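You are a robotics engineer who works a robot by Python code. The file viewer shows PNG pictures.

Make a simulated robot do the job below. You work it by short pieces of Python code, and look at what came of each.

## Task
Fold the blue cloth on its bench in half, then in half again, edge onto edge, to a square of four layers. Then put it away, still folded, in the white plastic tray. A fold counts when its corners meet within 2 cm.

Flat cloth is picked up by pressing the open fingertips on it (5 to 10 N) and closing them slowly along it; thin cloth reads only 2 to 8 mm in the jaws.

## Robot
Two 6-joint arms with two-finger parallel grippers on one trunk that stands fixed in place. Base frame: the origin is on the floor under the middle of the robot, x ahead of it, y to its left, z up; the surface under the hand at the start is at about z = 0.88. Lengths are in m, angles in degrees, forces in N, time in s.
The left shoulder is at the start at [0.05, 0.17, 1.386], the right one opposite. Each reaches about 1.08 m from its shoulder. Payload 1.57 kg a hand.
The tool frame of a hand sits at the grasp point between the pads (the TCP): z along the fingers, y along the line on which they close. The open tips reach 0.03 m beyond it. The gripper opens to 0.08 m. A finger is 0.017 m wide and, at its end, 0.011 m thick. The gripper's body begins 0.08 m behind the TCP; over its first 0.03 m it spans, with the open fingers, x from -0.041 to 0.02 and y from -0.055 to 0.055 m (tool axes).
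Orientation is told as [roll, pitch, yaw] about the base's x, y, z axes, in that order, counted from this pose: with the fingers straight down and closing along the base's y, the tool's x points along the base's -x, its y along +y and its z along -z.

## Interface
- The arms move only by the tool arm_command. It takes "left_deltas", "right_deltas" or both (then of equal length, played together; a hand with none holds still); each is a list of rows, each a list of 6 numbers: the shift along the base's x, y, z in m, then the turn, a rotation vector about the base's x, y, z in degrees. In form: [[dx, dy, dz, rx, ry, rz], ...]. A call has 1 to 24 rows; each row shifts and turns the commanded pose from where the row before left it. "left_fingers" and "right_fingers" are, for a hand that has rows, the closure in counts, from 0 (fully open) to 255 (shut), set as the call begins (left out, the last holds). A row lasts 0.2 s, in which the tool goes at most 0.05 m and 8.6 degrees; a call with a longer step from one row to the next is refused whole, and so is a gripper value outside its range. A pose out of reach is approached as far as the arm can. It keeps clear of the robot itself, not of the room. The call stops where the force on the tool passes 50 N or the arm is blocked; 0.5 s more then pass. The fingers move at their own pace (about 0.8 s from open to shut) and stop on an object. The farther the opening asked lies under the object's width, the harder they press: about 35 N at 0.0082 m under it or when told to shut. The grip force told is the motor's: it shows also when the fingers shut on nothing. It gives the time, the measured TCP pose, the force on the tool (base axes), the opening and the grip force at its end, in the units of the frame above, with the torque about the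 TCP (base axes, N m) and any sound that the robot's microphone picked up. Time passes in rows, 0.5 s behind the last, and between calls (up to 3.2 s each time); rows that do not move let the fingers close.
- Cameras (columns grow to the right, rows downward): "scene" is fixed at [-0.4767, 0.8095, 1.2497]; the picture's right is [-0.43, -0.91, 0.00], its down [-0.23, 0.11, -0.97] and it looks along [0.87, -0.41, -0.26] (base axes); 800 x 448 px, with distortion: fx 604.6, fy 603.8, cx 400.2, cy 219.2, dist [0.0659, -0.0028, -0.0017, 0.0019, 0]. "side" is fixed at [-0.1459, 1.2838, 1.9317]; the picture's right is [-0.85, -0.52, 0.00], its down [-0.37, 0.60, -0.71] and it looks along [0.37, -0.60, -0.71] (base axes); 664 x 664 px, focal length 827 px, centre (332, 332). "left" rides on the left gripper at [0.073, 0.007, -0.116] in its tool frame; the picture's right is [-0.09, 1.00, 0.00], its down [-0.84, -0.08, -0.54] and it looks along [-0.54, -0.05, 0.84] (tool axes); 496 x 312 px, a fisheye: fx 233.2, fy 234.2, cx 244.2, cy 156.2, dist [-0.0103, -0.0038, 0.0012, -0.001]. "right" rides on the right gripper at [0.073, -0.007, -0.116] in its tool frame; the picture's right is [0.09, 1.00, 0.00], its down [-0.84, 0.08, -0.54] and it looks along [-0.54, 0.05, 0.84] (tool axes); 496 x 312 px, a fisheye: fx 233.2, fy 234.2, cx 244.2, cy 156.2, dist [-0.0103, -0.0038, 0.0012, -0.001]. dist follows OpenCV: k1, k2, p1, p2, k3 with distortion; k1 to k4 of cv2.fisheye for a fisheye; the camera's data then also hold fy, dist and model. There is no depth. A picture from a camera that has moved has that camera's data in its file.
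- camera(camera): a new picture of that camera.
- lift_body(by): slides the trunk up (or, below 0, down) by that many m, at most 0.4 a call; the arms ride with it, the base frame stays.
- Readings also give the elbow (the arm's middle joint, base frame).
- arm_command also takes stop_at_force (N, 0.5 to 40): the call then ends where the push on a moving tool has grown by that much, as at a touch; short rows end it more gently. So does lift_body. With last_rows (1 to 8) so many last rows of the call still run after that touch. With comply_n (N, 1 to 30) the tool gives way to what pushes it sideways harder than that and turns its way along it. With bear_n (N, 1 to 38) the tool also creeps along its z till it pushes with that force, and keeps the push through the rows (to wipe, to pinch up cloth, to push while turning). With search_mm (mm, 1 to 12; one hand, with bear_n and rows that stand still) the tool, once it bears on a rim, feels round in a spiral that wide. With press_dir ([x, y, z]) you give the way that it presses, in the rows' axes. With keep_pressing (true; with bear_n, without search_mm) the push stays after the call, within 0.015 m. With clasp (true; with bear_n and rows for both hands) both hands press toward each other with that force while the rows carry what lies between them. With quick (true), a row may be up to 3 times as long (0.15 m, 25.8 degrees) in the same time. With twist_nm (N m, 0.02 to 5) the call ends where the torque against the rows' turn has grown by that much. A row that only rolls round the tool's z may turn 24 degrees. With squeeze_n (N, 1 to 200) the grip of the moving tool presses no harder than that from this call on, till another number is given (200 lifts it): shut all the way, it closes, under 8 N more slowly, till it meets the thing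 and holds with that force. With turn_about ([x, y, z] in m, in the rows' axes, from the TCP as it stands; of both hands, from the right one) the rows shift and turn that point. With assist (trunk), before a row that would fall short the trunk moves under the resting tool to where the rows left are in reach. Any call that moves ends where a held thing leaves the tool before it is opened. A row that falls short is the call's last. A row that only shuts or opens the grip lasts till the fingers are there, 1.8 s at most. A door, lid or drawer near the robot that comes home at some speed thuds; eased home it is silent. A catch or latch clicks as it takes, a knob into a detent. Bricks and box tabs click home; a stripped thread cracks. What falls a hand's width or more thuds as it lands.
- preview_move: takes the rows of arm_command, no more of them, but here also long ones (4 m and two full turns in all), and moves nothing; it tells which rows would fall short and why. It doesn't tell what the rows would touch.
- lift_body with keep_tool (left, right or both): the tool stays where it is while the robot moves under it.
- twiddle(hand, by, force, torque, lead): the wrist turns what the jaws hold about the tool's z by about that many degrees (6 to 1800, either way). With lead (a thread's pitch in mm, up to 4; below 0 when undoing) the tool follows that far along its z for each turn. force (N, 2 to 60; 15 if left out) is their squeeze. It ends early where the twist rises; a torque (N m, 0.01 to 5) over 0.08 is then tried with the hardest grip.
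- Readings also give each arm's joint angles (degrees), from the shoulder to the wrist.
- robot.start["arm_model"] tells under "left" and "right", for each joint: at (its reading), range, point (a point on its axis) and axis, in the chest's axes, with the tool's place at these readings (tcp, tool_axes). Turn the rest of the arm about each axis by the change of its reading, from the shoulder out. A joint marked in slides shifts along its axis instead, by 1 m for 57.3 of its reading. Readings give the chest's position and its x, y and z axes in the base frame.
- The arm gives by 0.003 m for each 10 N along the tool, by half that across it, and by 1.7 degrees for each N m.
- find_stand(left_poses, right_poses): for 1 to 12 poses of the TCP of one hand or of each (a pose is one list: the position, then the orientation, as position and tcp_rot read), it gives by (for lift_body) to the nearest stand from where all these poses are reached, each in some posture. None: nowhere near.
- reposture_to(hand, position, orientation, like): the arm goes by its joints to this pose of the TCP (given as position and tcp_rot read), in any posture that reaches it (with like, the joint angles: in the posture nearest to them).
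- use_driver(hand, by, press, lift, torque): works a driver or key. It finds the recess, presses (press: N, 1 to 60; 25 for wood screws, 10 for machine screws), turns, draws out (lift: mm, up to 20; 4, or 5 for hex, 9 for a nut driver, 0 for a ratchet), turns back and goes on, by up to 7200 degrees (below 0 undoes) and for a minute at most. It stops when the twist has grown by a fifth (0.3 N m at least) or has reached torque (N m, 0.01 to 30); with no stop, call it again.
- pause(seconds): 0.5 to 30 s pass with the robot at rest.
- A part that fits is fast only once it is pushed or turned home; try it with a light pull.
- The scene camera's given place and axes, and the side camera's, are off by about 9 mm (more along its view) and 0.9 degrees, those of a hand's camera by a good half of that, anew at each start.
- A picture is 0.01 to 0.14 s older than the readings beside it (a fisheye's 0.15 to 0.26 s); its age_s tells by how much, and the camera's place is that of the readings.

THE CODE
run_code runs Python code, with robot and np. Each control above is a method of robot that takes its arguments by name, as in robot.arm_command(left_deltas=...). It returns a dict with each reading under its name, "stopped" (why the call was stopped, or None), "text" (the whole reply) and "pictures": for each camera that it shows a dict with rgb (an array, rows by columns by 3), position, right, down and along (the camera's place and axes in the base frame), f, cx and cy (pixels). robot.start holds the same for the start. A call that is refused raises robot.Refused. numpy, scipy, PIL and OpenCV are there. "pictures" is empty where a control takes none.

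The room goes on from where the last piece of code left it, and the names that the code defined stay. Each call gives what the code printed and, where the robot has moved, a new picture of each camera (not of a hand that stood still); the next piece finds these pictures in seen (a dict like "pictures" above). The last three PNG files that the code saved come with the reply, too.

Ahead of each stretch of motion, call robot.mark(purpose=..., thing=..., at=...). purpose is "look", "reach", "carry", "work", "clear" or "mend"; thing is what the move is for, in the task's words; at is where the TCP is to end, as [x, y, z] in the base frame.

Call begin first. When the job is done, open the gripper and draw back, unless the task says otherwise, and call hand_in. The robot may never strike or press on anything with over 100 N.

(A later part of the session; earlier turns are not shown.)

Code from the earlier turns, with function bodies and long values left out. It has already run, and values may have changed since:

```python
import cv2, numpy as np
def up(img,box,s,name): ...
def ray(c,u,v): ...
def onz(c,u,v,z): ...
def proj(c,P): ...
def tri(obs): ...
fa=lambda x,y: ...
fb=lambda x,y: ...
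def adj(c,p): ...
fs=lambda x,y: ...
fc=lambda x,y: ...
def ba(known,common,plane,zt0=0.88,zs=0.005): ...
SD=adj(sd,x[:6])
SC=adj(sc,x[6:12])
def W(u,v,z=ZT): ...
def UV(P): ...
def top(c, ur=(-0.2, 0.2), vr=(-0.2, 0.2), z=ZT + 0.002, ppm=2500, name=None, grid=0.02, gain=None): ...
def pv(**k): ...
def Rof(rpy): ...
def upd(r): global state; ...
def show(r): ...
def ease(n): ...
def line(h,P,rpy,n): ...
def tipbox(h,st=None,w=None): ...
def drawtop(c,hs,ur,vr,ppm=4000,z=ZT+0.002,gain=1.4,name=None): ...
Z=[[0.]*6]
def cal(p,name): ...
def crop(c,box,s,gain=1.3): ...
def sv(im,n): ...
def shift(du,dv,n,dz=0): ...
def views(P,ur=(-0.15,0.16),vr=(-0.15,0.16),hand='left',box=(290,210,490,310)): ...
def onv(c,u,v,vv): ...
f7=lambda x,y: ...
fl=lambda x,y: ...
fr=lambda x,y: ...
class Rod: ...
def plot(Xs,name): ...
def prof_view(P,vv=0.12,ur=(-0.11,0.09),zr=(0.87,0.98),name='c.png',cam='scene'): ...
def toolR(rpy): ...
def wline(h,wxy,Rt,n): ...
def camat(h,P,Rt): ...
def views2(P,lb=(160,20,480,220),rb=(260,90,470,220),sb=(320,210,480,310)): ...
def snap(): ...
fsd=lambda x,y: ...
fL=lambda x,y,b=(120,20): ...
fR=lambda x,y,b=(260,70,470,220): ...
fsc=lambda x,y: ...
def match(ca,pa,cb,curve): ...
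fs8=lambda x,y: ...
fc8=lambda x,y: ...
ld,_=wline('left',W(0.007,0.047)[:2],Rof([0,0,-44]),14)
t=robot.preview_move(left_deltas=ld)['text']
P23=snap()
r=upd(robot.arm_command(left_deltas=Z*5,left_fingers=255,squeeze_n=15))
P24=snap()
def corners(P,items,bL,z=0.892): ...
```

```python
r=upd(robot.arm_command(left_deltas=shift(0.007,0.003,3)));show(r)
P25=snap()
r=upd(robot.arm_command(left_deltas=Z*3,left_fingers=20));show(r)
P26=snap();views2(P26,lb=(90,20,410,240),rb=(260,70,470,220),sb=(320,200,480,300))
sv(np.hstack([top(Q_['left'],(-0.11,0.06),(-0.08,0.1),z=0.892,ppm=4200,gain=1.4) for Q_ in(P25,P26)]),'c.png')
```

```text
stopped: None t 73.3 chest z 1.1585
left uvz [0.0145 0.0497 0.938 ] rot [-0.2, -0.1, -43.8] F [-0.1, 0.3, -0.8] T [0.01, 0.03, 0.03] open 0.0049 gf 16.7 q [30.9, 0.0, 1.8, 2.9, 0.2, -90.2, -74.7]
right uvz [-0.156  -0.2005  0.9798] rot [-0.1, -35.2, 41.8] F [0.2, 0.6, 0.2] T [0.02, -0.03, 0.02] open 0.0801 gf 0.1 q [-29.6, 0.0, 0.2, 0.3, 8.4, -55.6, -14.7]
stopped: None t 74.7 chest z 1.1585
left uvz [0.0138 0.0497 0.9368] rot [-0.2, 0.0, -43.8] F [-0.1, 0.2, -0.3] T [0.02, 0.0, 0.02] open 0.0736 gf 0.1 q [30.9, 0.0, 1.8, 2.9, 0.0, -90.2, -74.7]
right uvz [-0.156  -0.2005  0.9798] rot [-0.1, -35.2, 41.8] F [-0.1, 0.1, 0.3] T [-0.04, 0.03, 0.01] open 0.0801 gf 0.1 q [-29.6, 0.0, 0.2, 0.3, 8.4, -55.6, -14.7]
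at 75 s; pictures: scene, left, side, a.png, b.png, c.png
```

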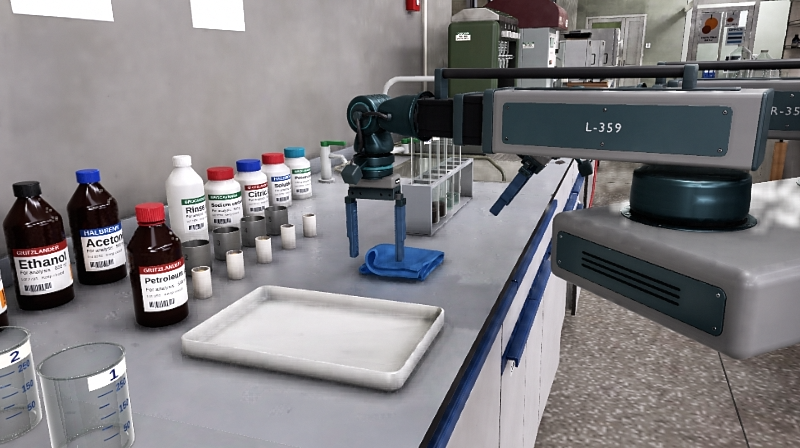

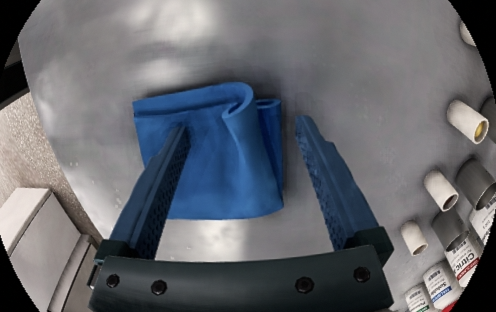

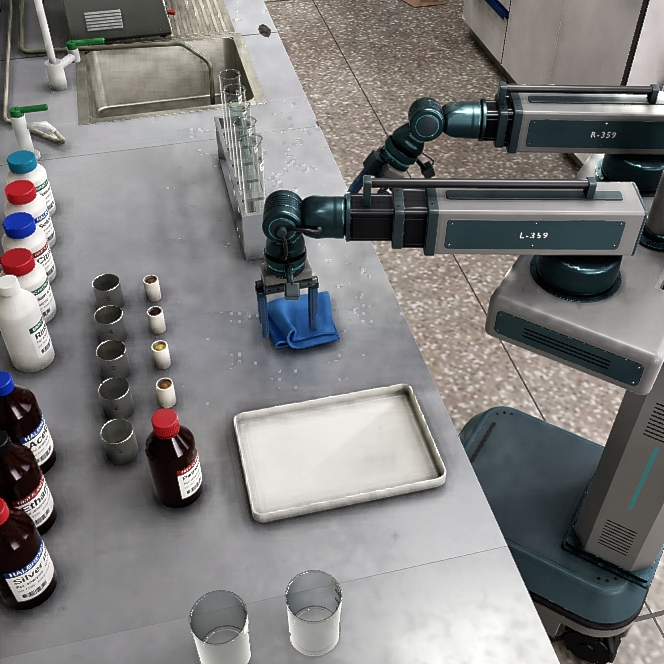

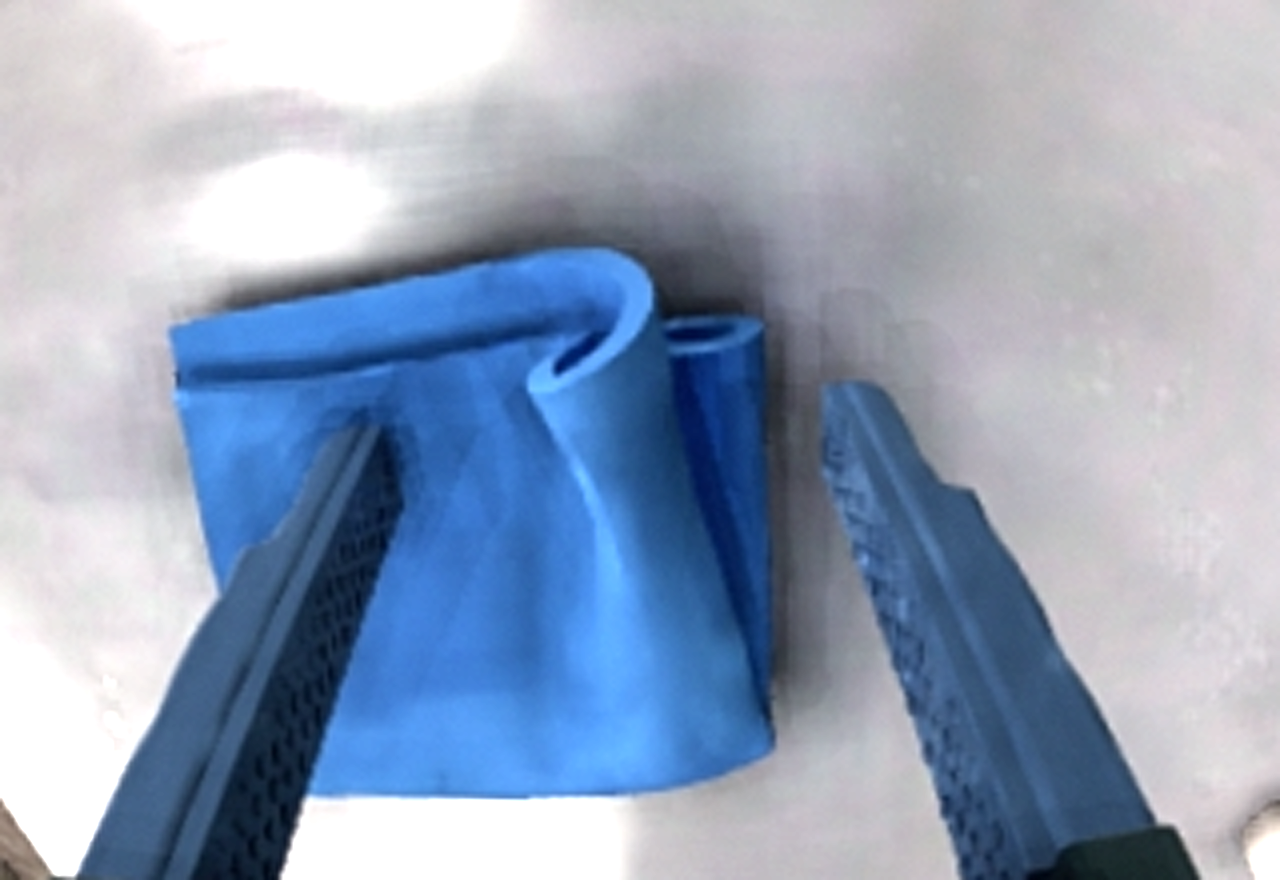

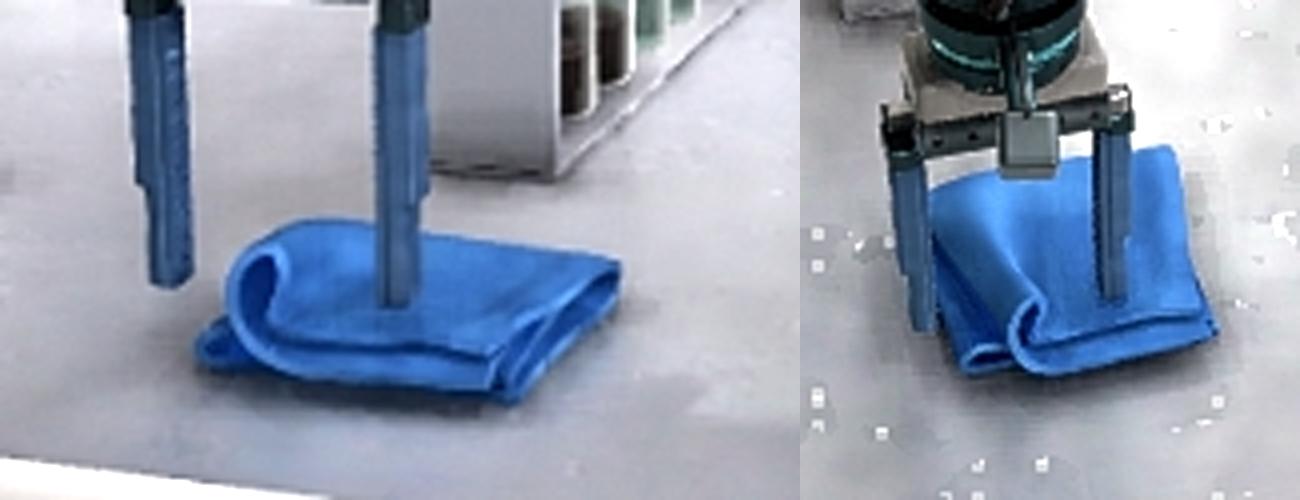

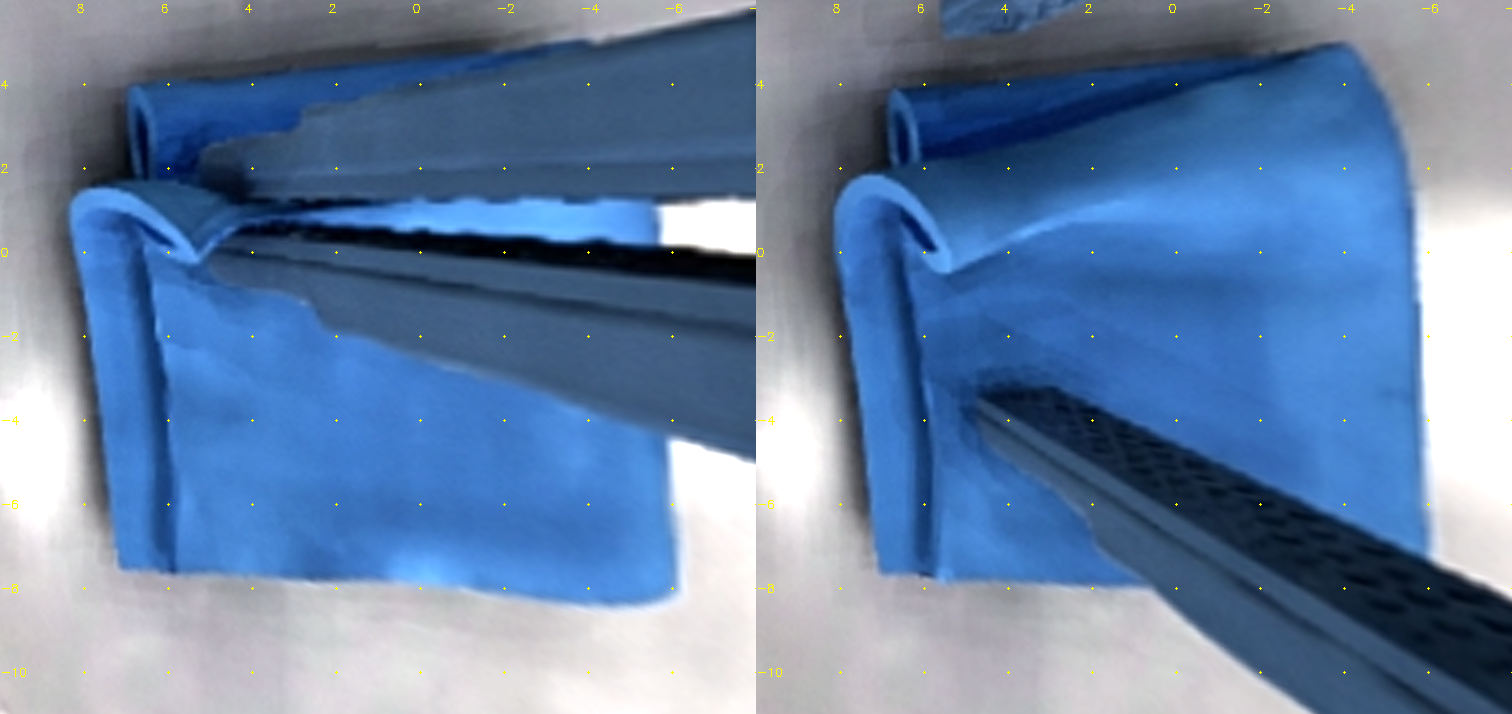

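```python
robot.mark(purpose='work',thing='blue cloth, lay the raised fold flat',at=list(map(float,W(0.058,0.053,0.937))))
r=upd(robot.arm_command(left_deltas=shift(0.042,0.003,6)));show(r)
P27=snap();views2(P27,lb=(60,20,380,240),rb=(260,70,470,220),sb=(320,200,480,300))
```

```text
stopped: None t 76.2 chest z 1.1585
left uvz [0.0555 0.0532 0.9386] rot [-0.2, 0.0, -43.8] F [-0.2, 0.4, -0.8] T [0.02, -0.03, 0.01] open 0.0736 gf 0.0 q [32.1, 0.0, 2.9, 4.1, 0.0, -90.3, -75.9]
right uvz [-0.1559 -0.2005  0.9798] rot [-0.1, -35.1, 41.8] F [-0.3, 0.1, 0.4] T [0.02, 0.01, -0.03] open 0.0801 gf 0.1 q [-29.6, 0.0, 0.2, 0.3, 8.4, -55.6, -14.7]
at 76 s; pictures: scene, left, side, a.png, b.png, c.png
```

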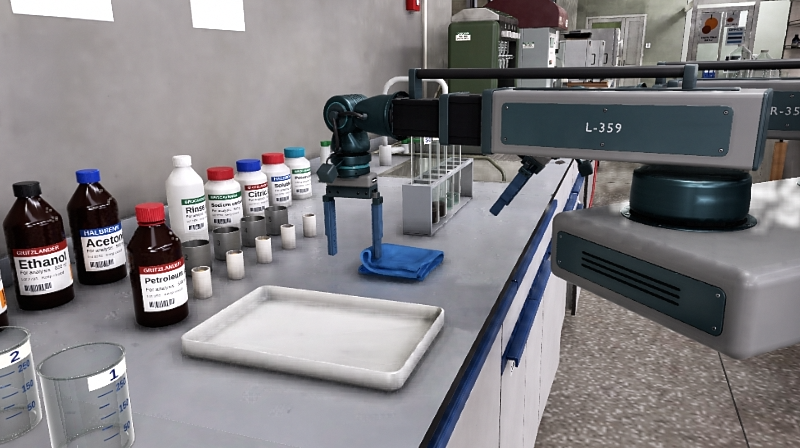

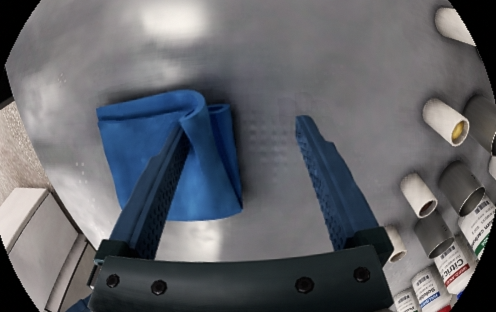

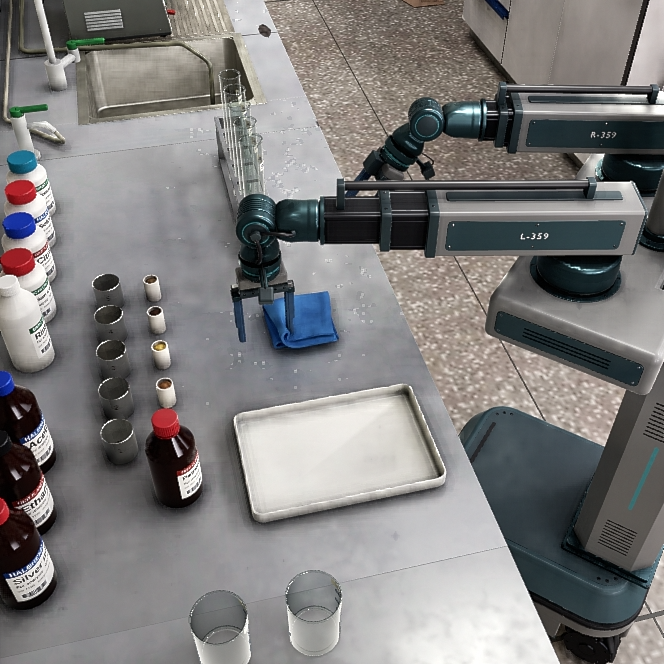

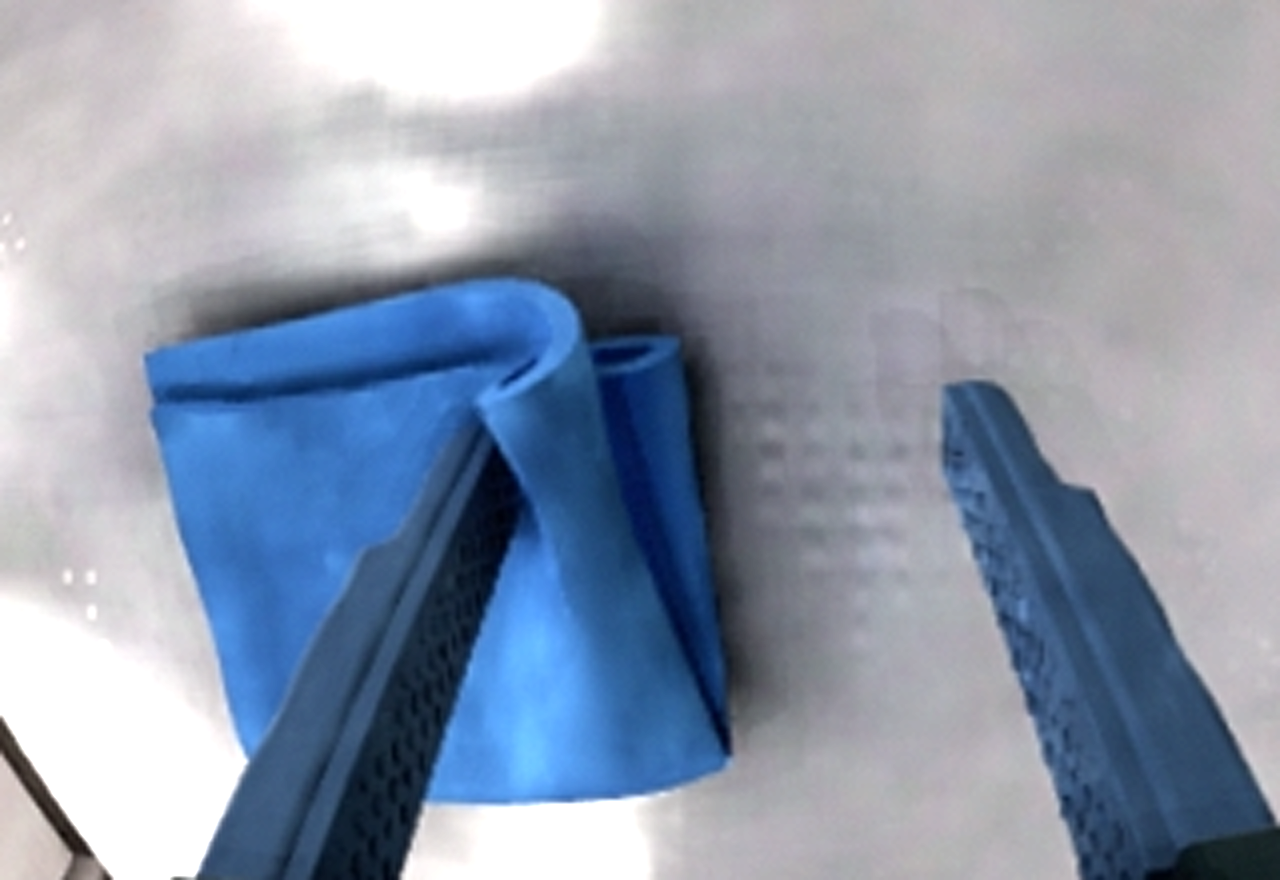

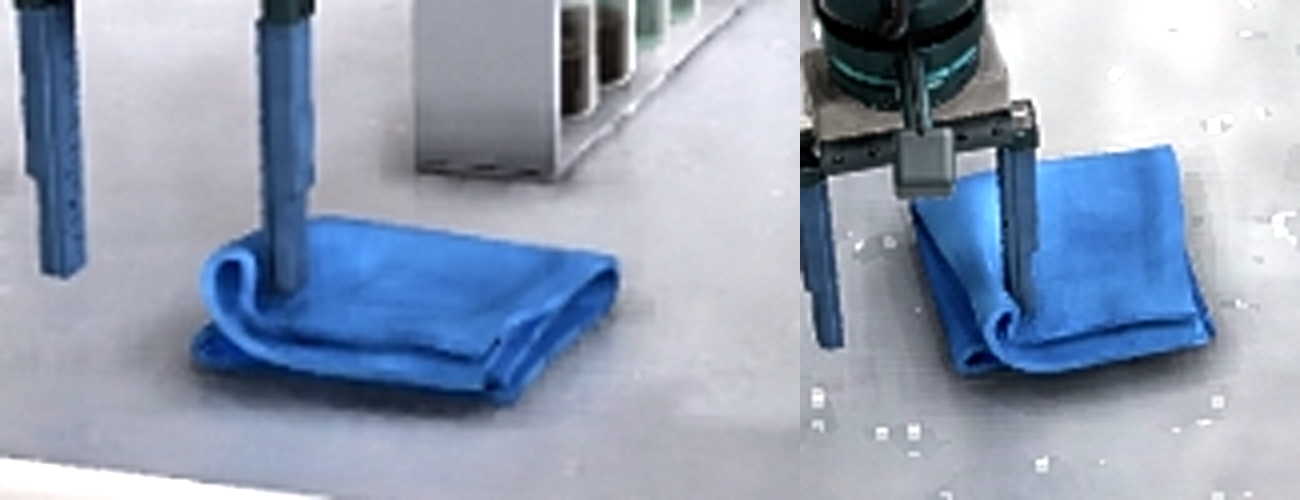

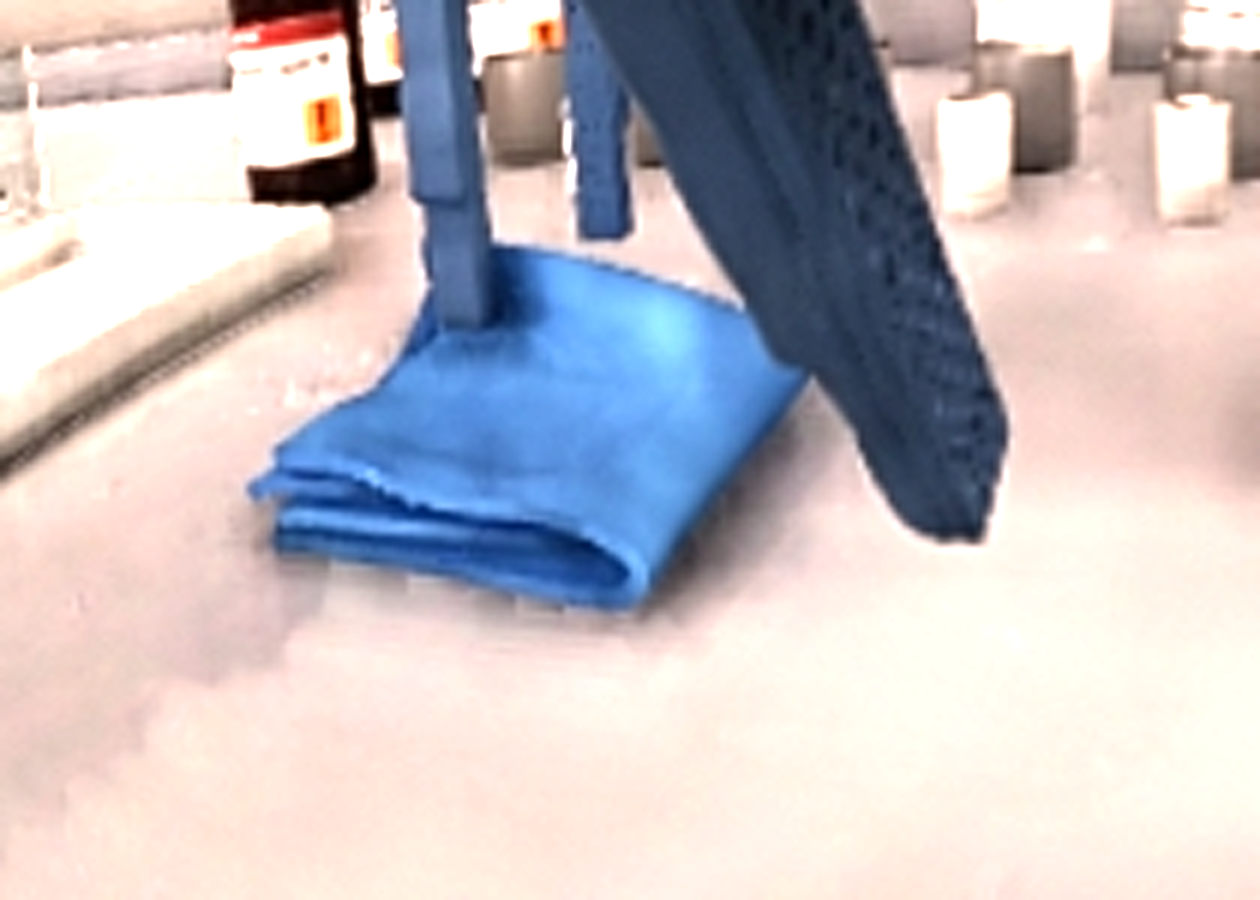

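```python
robot.mark(purpose='clear',thing='blue cloth',at=list(map(float,W(0.056,0.053,0.978))))
r=upd(robot.lift_body(by=0.04));show(r)
P28=snap();views2(P28,lb=(60,20,380,240),rb=(260,50,470,200),sb=(320,200,480,300))
sv(top(P28['left'],(-0.11,0.06),(-0.08,0.1),z=0.895,ppm=4500,gain=1.4),'a.png')
sv(np.hstack([crop(P28['side'],(255,280,355,360),8,1.4),crop(P28['scene'],(350,225,460,305),8,1.4)]),'b.png')
```

```text
stopped: None t 77.3 chest z 1.1998
left uvz [0.0548 0.0532 0.9792] rot [-0.2, 0.0, -43.8] F [0.0, -0.3, -0.6] T [-0.04, 0.04, 0.01] open 0.0736 gf 0.0 q [32.1, 0.0, 2.9, 4.0, 0.0, -90.2, -75.9]
right uvz [-0.1549 -0.1995  1.0184] rot [-0.1, -35.1, 41.8] F [-0.2, -0.2, -1.0] T [0.01, 0.0, 0.01] open 0.0801 gf 0.2 q [-29.6, 0.0, 0.2, 0.3, 8.3, -55.7, -14.7]
at 77 s; pictures: scene, right, left, side, c.png, a.png, b.png
```

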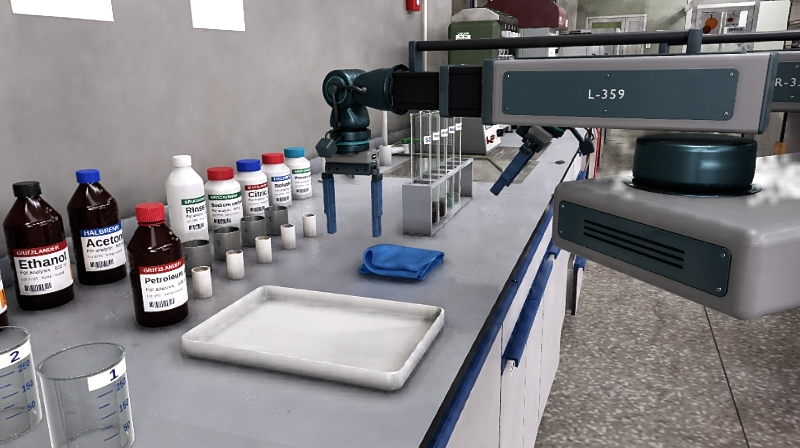

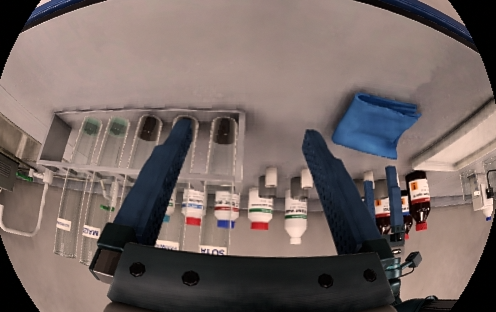

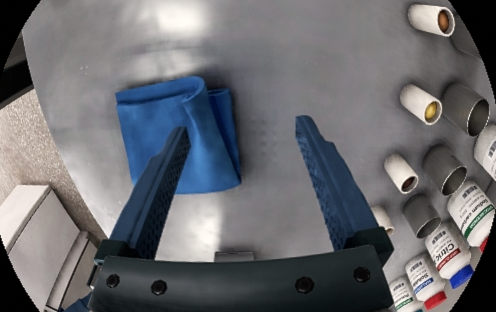

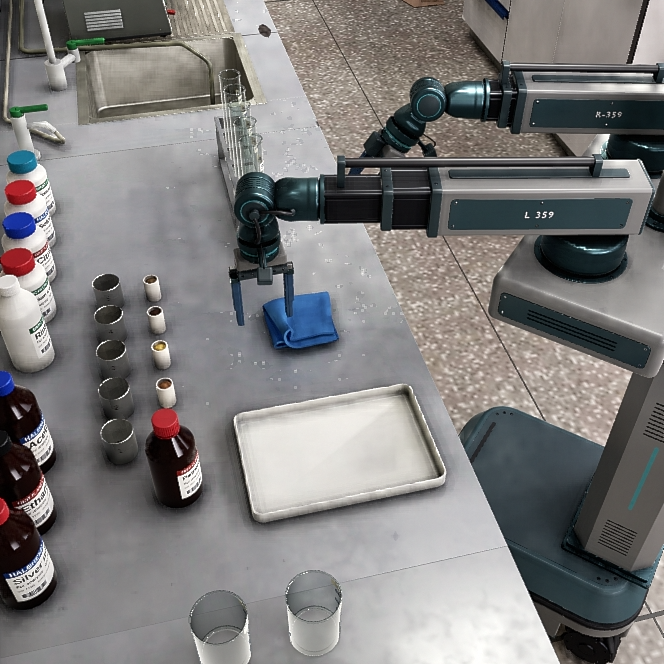

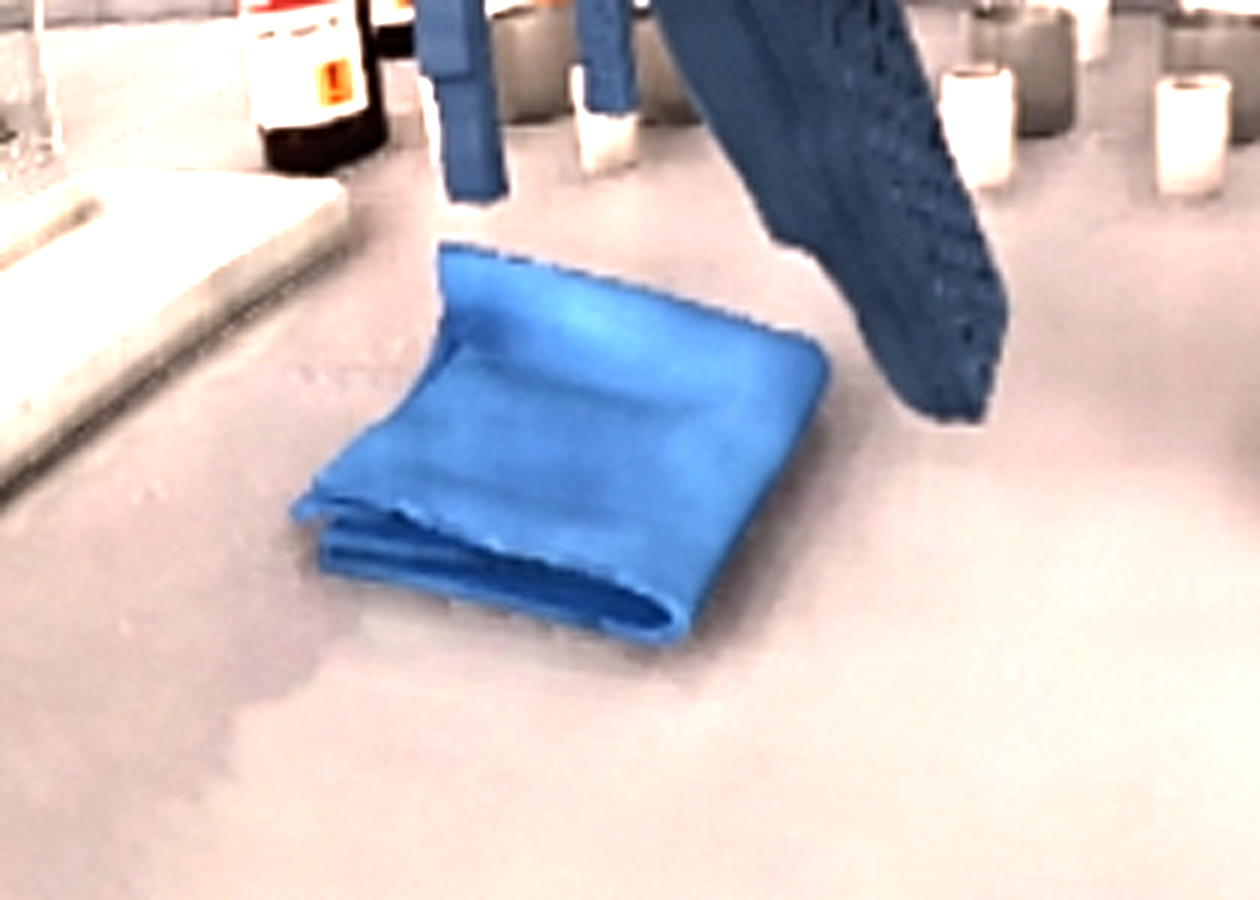

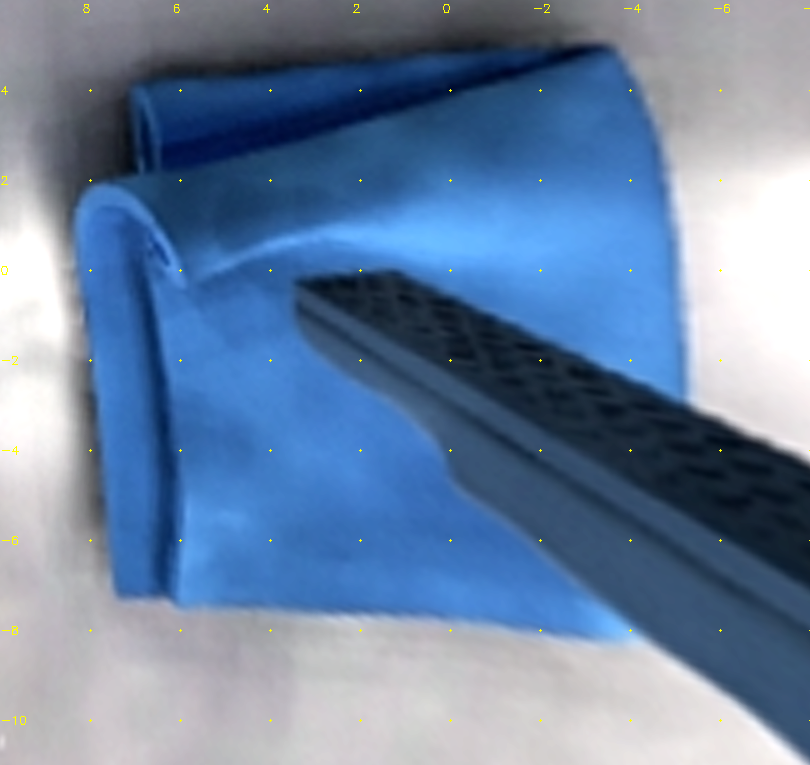

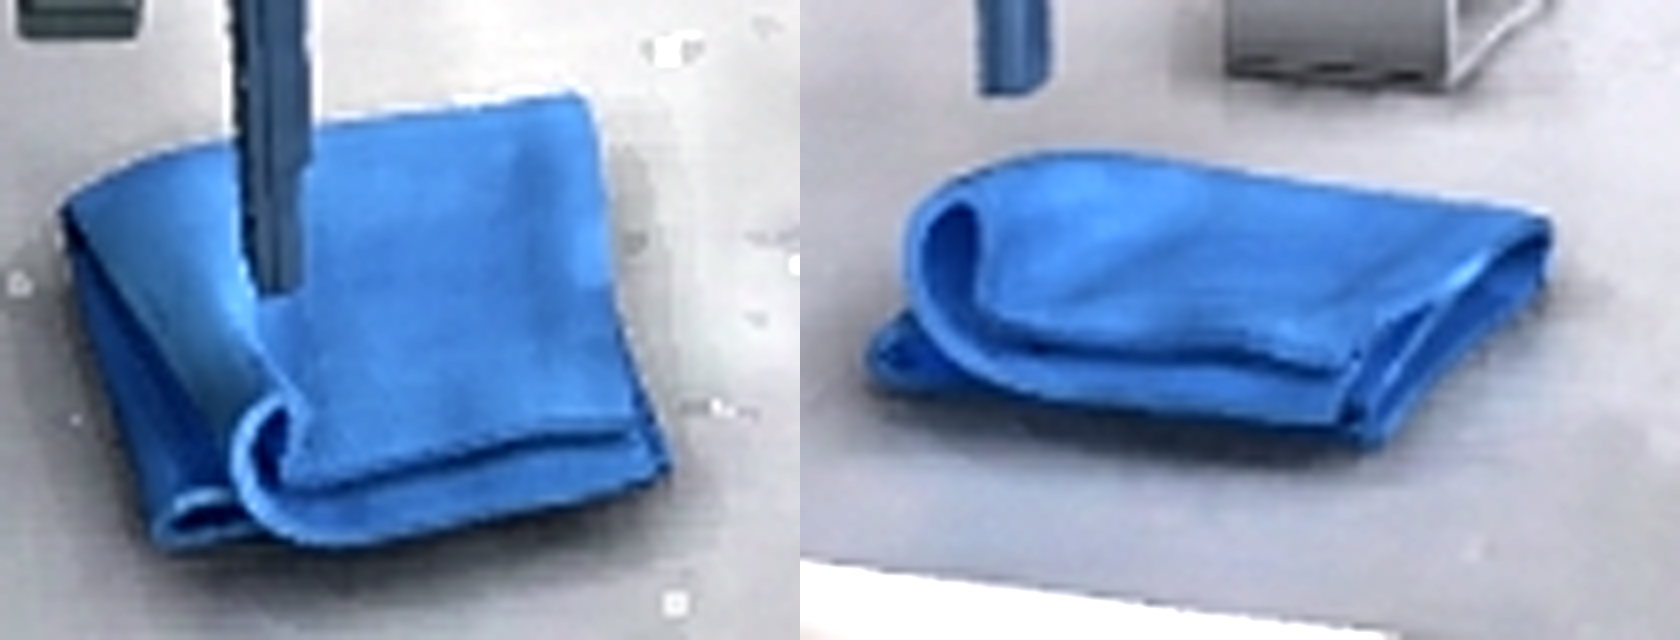

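```python
ld,_=wline('left',W(-0.029,0.022)[:2],Rof([0,0,-88.3]),8)
t=robot.preview_move(left_deltas=ld)['text'];print(t)
robot.mark(purpose='reach',thing='folded blue cloth, open corner',at=list(map(float,W(-0.029,0.022,0.921))))
if 'every row is in reach' in t:
    r=upd(robot.arm_command(left_deltas=ld,left_fingers=51));show(r)
P29=snap()
drawtop(P29['left'],['left'],(-0.11,0.06),(-0.08,0.1),ppm=4500,z=0.897,name='a.png')
# tray
im=top(cal(P29,'side'),(-0.22,0.16),(0.17,0.45),z=0.904,ppm=2500,gain=1.0);sv(im,'b.png')
```

```text
every row is in reach
stopped: None t 79.4 chest z 1.1988
left uvz [-0.029   0.0226  0.9777] rot [0.2, -0.3, -88.0] F [-0.4, -0.3, 1.2] T [0.03, 0.02, 0.01] open 0.0647 gf 0.1 q [26.6, 0.0, 0.7, 1.8, 0.3, -90.0, -114.6]
right uvz [-0.1552 -0.1996  1.0181] rot [-0.1, -35.2, 41.9] F [-0.5, -0.7, 0.1] T [0.0, -0.02, 0.0] open 0.0801 gf 0.1 q [-29.6, 0.0, 0.2, 0.3, 8.4, -55.6, -14.7]
at 79 s; pictures: scene, left, side, a.png, b.png
```

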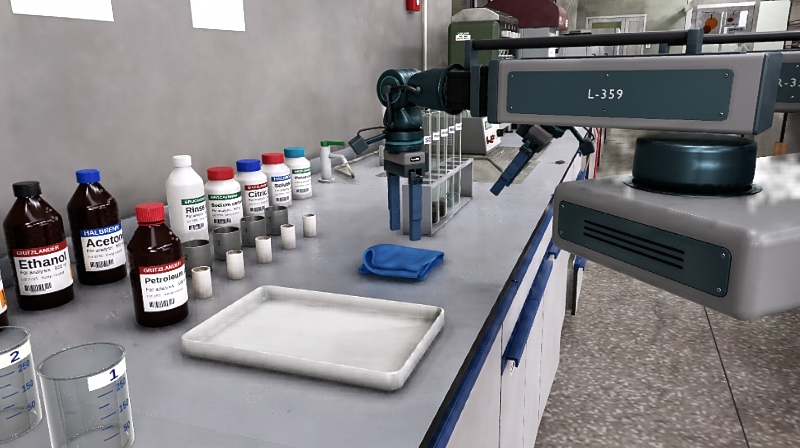

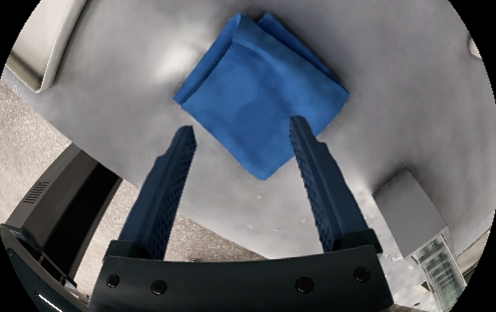

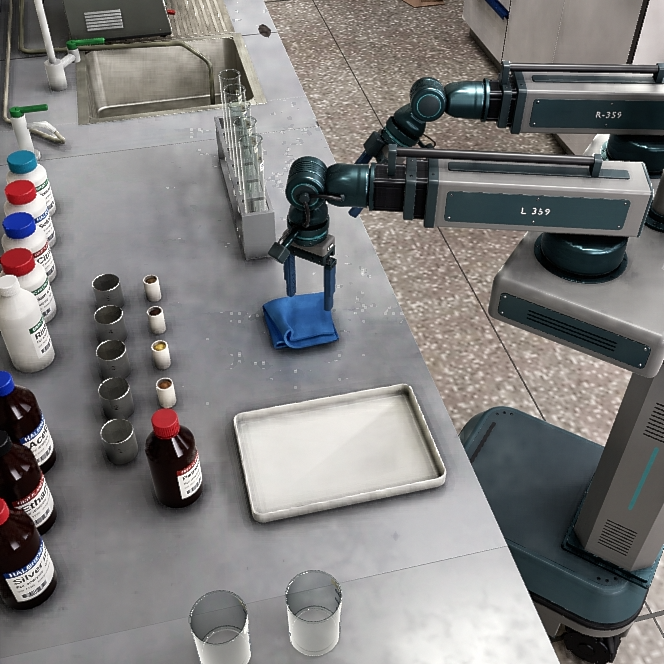

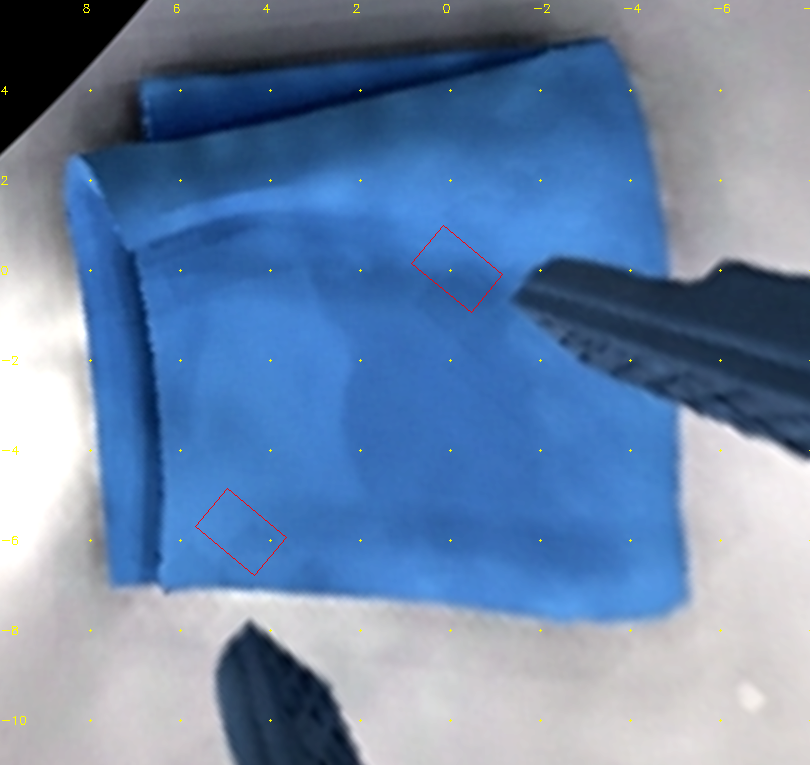

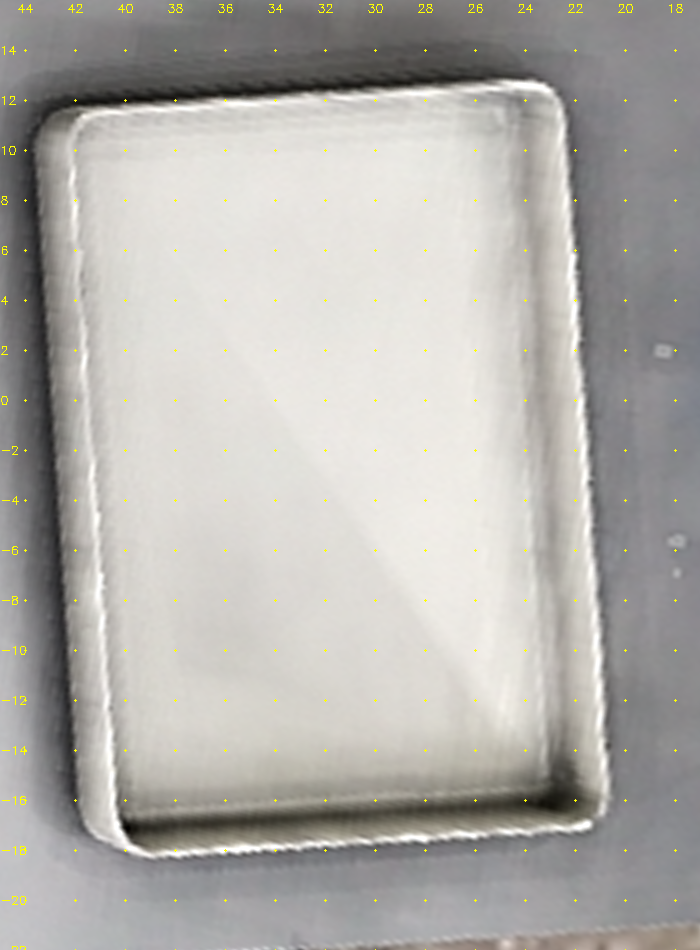

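```python
r=upd(robot.lift_body(by=-0.064,stop_at_force=7));show(r)
f=r['left_contact_force'][2]
robot.mark(purpose='work',thing='folded blue cloth, pinch up all four layers',at=list(map(float,W(-0.029,0.022,0.92))))
if f<5:
    r=upd(robot.lift_body(by=-(7.5-f)/7000));show(r);f=r['left_contact_force'][2]
P30=snap()
if 4.5<f<12:
    r=upd(robot.arm_command(left_deltas=Z*6,left_fingers=255,squeeze_n=22));show(r)
P31=snap();views2(P31,lb=(100,0,420,220),rb=(260,70,470,220),sb=(320,200,480,300))
```

```text
stopped: the force on the tool changed by as much as was asked; the commanded pose is now the measured one t 83.5 chest z 1.1412
left uvz [-0.0301  0.024   0.9215] rot [0.2, -0.3, -87.9] F [0.3, 2.7, 8.0] T [0.05, 0.0, -0.01] open 0.0638 gf 0.4 q [26.6, 0.0, 0.8, 1.8, 0.3, -90.0, -114.5]
right uvz [-0.1572 -0.2011  0.9631] rot [-0.1, -35.3, 41.9] F [-0.2, 0.0, 0.0] T [-0.04, 0.01, 0.01] open 0.0801 gf 0.1 q [-29.5, 0.0, 0.2, 0.3, 8.5, -55.5, -14.8]
stopped: None t 86.8 chest z 1.1412
left uvz [-0.0301  0.0241  0.9216] rot [-0.2, -0.4, -88.1] F [-0.2, -1.1, 8.6] T [-0.01, 0.0, 0.02] open 0.0135 gf 18.9 q [26.6, 0.0, 0.8, 1.8, 0.4, -90.2, -114.6]
right uvz [-0.1573 -0.2011  0.9632] rot [-0.2, -35.4, 41.8] F [-0.3, 0.5, 0.3] T [0.01, -0.01, 0.0] open 0.0801 gf 0.1 q [-29.5, 0.0, 0.2, 0.3, 8.5, -55.5, -14.8]
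at 87 s; pictures: scene, right, left, side, a.png, b.png, c.png
```

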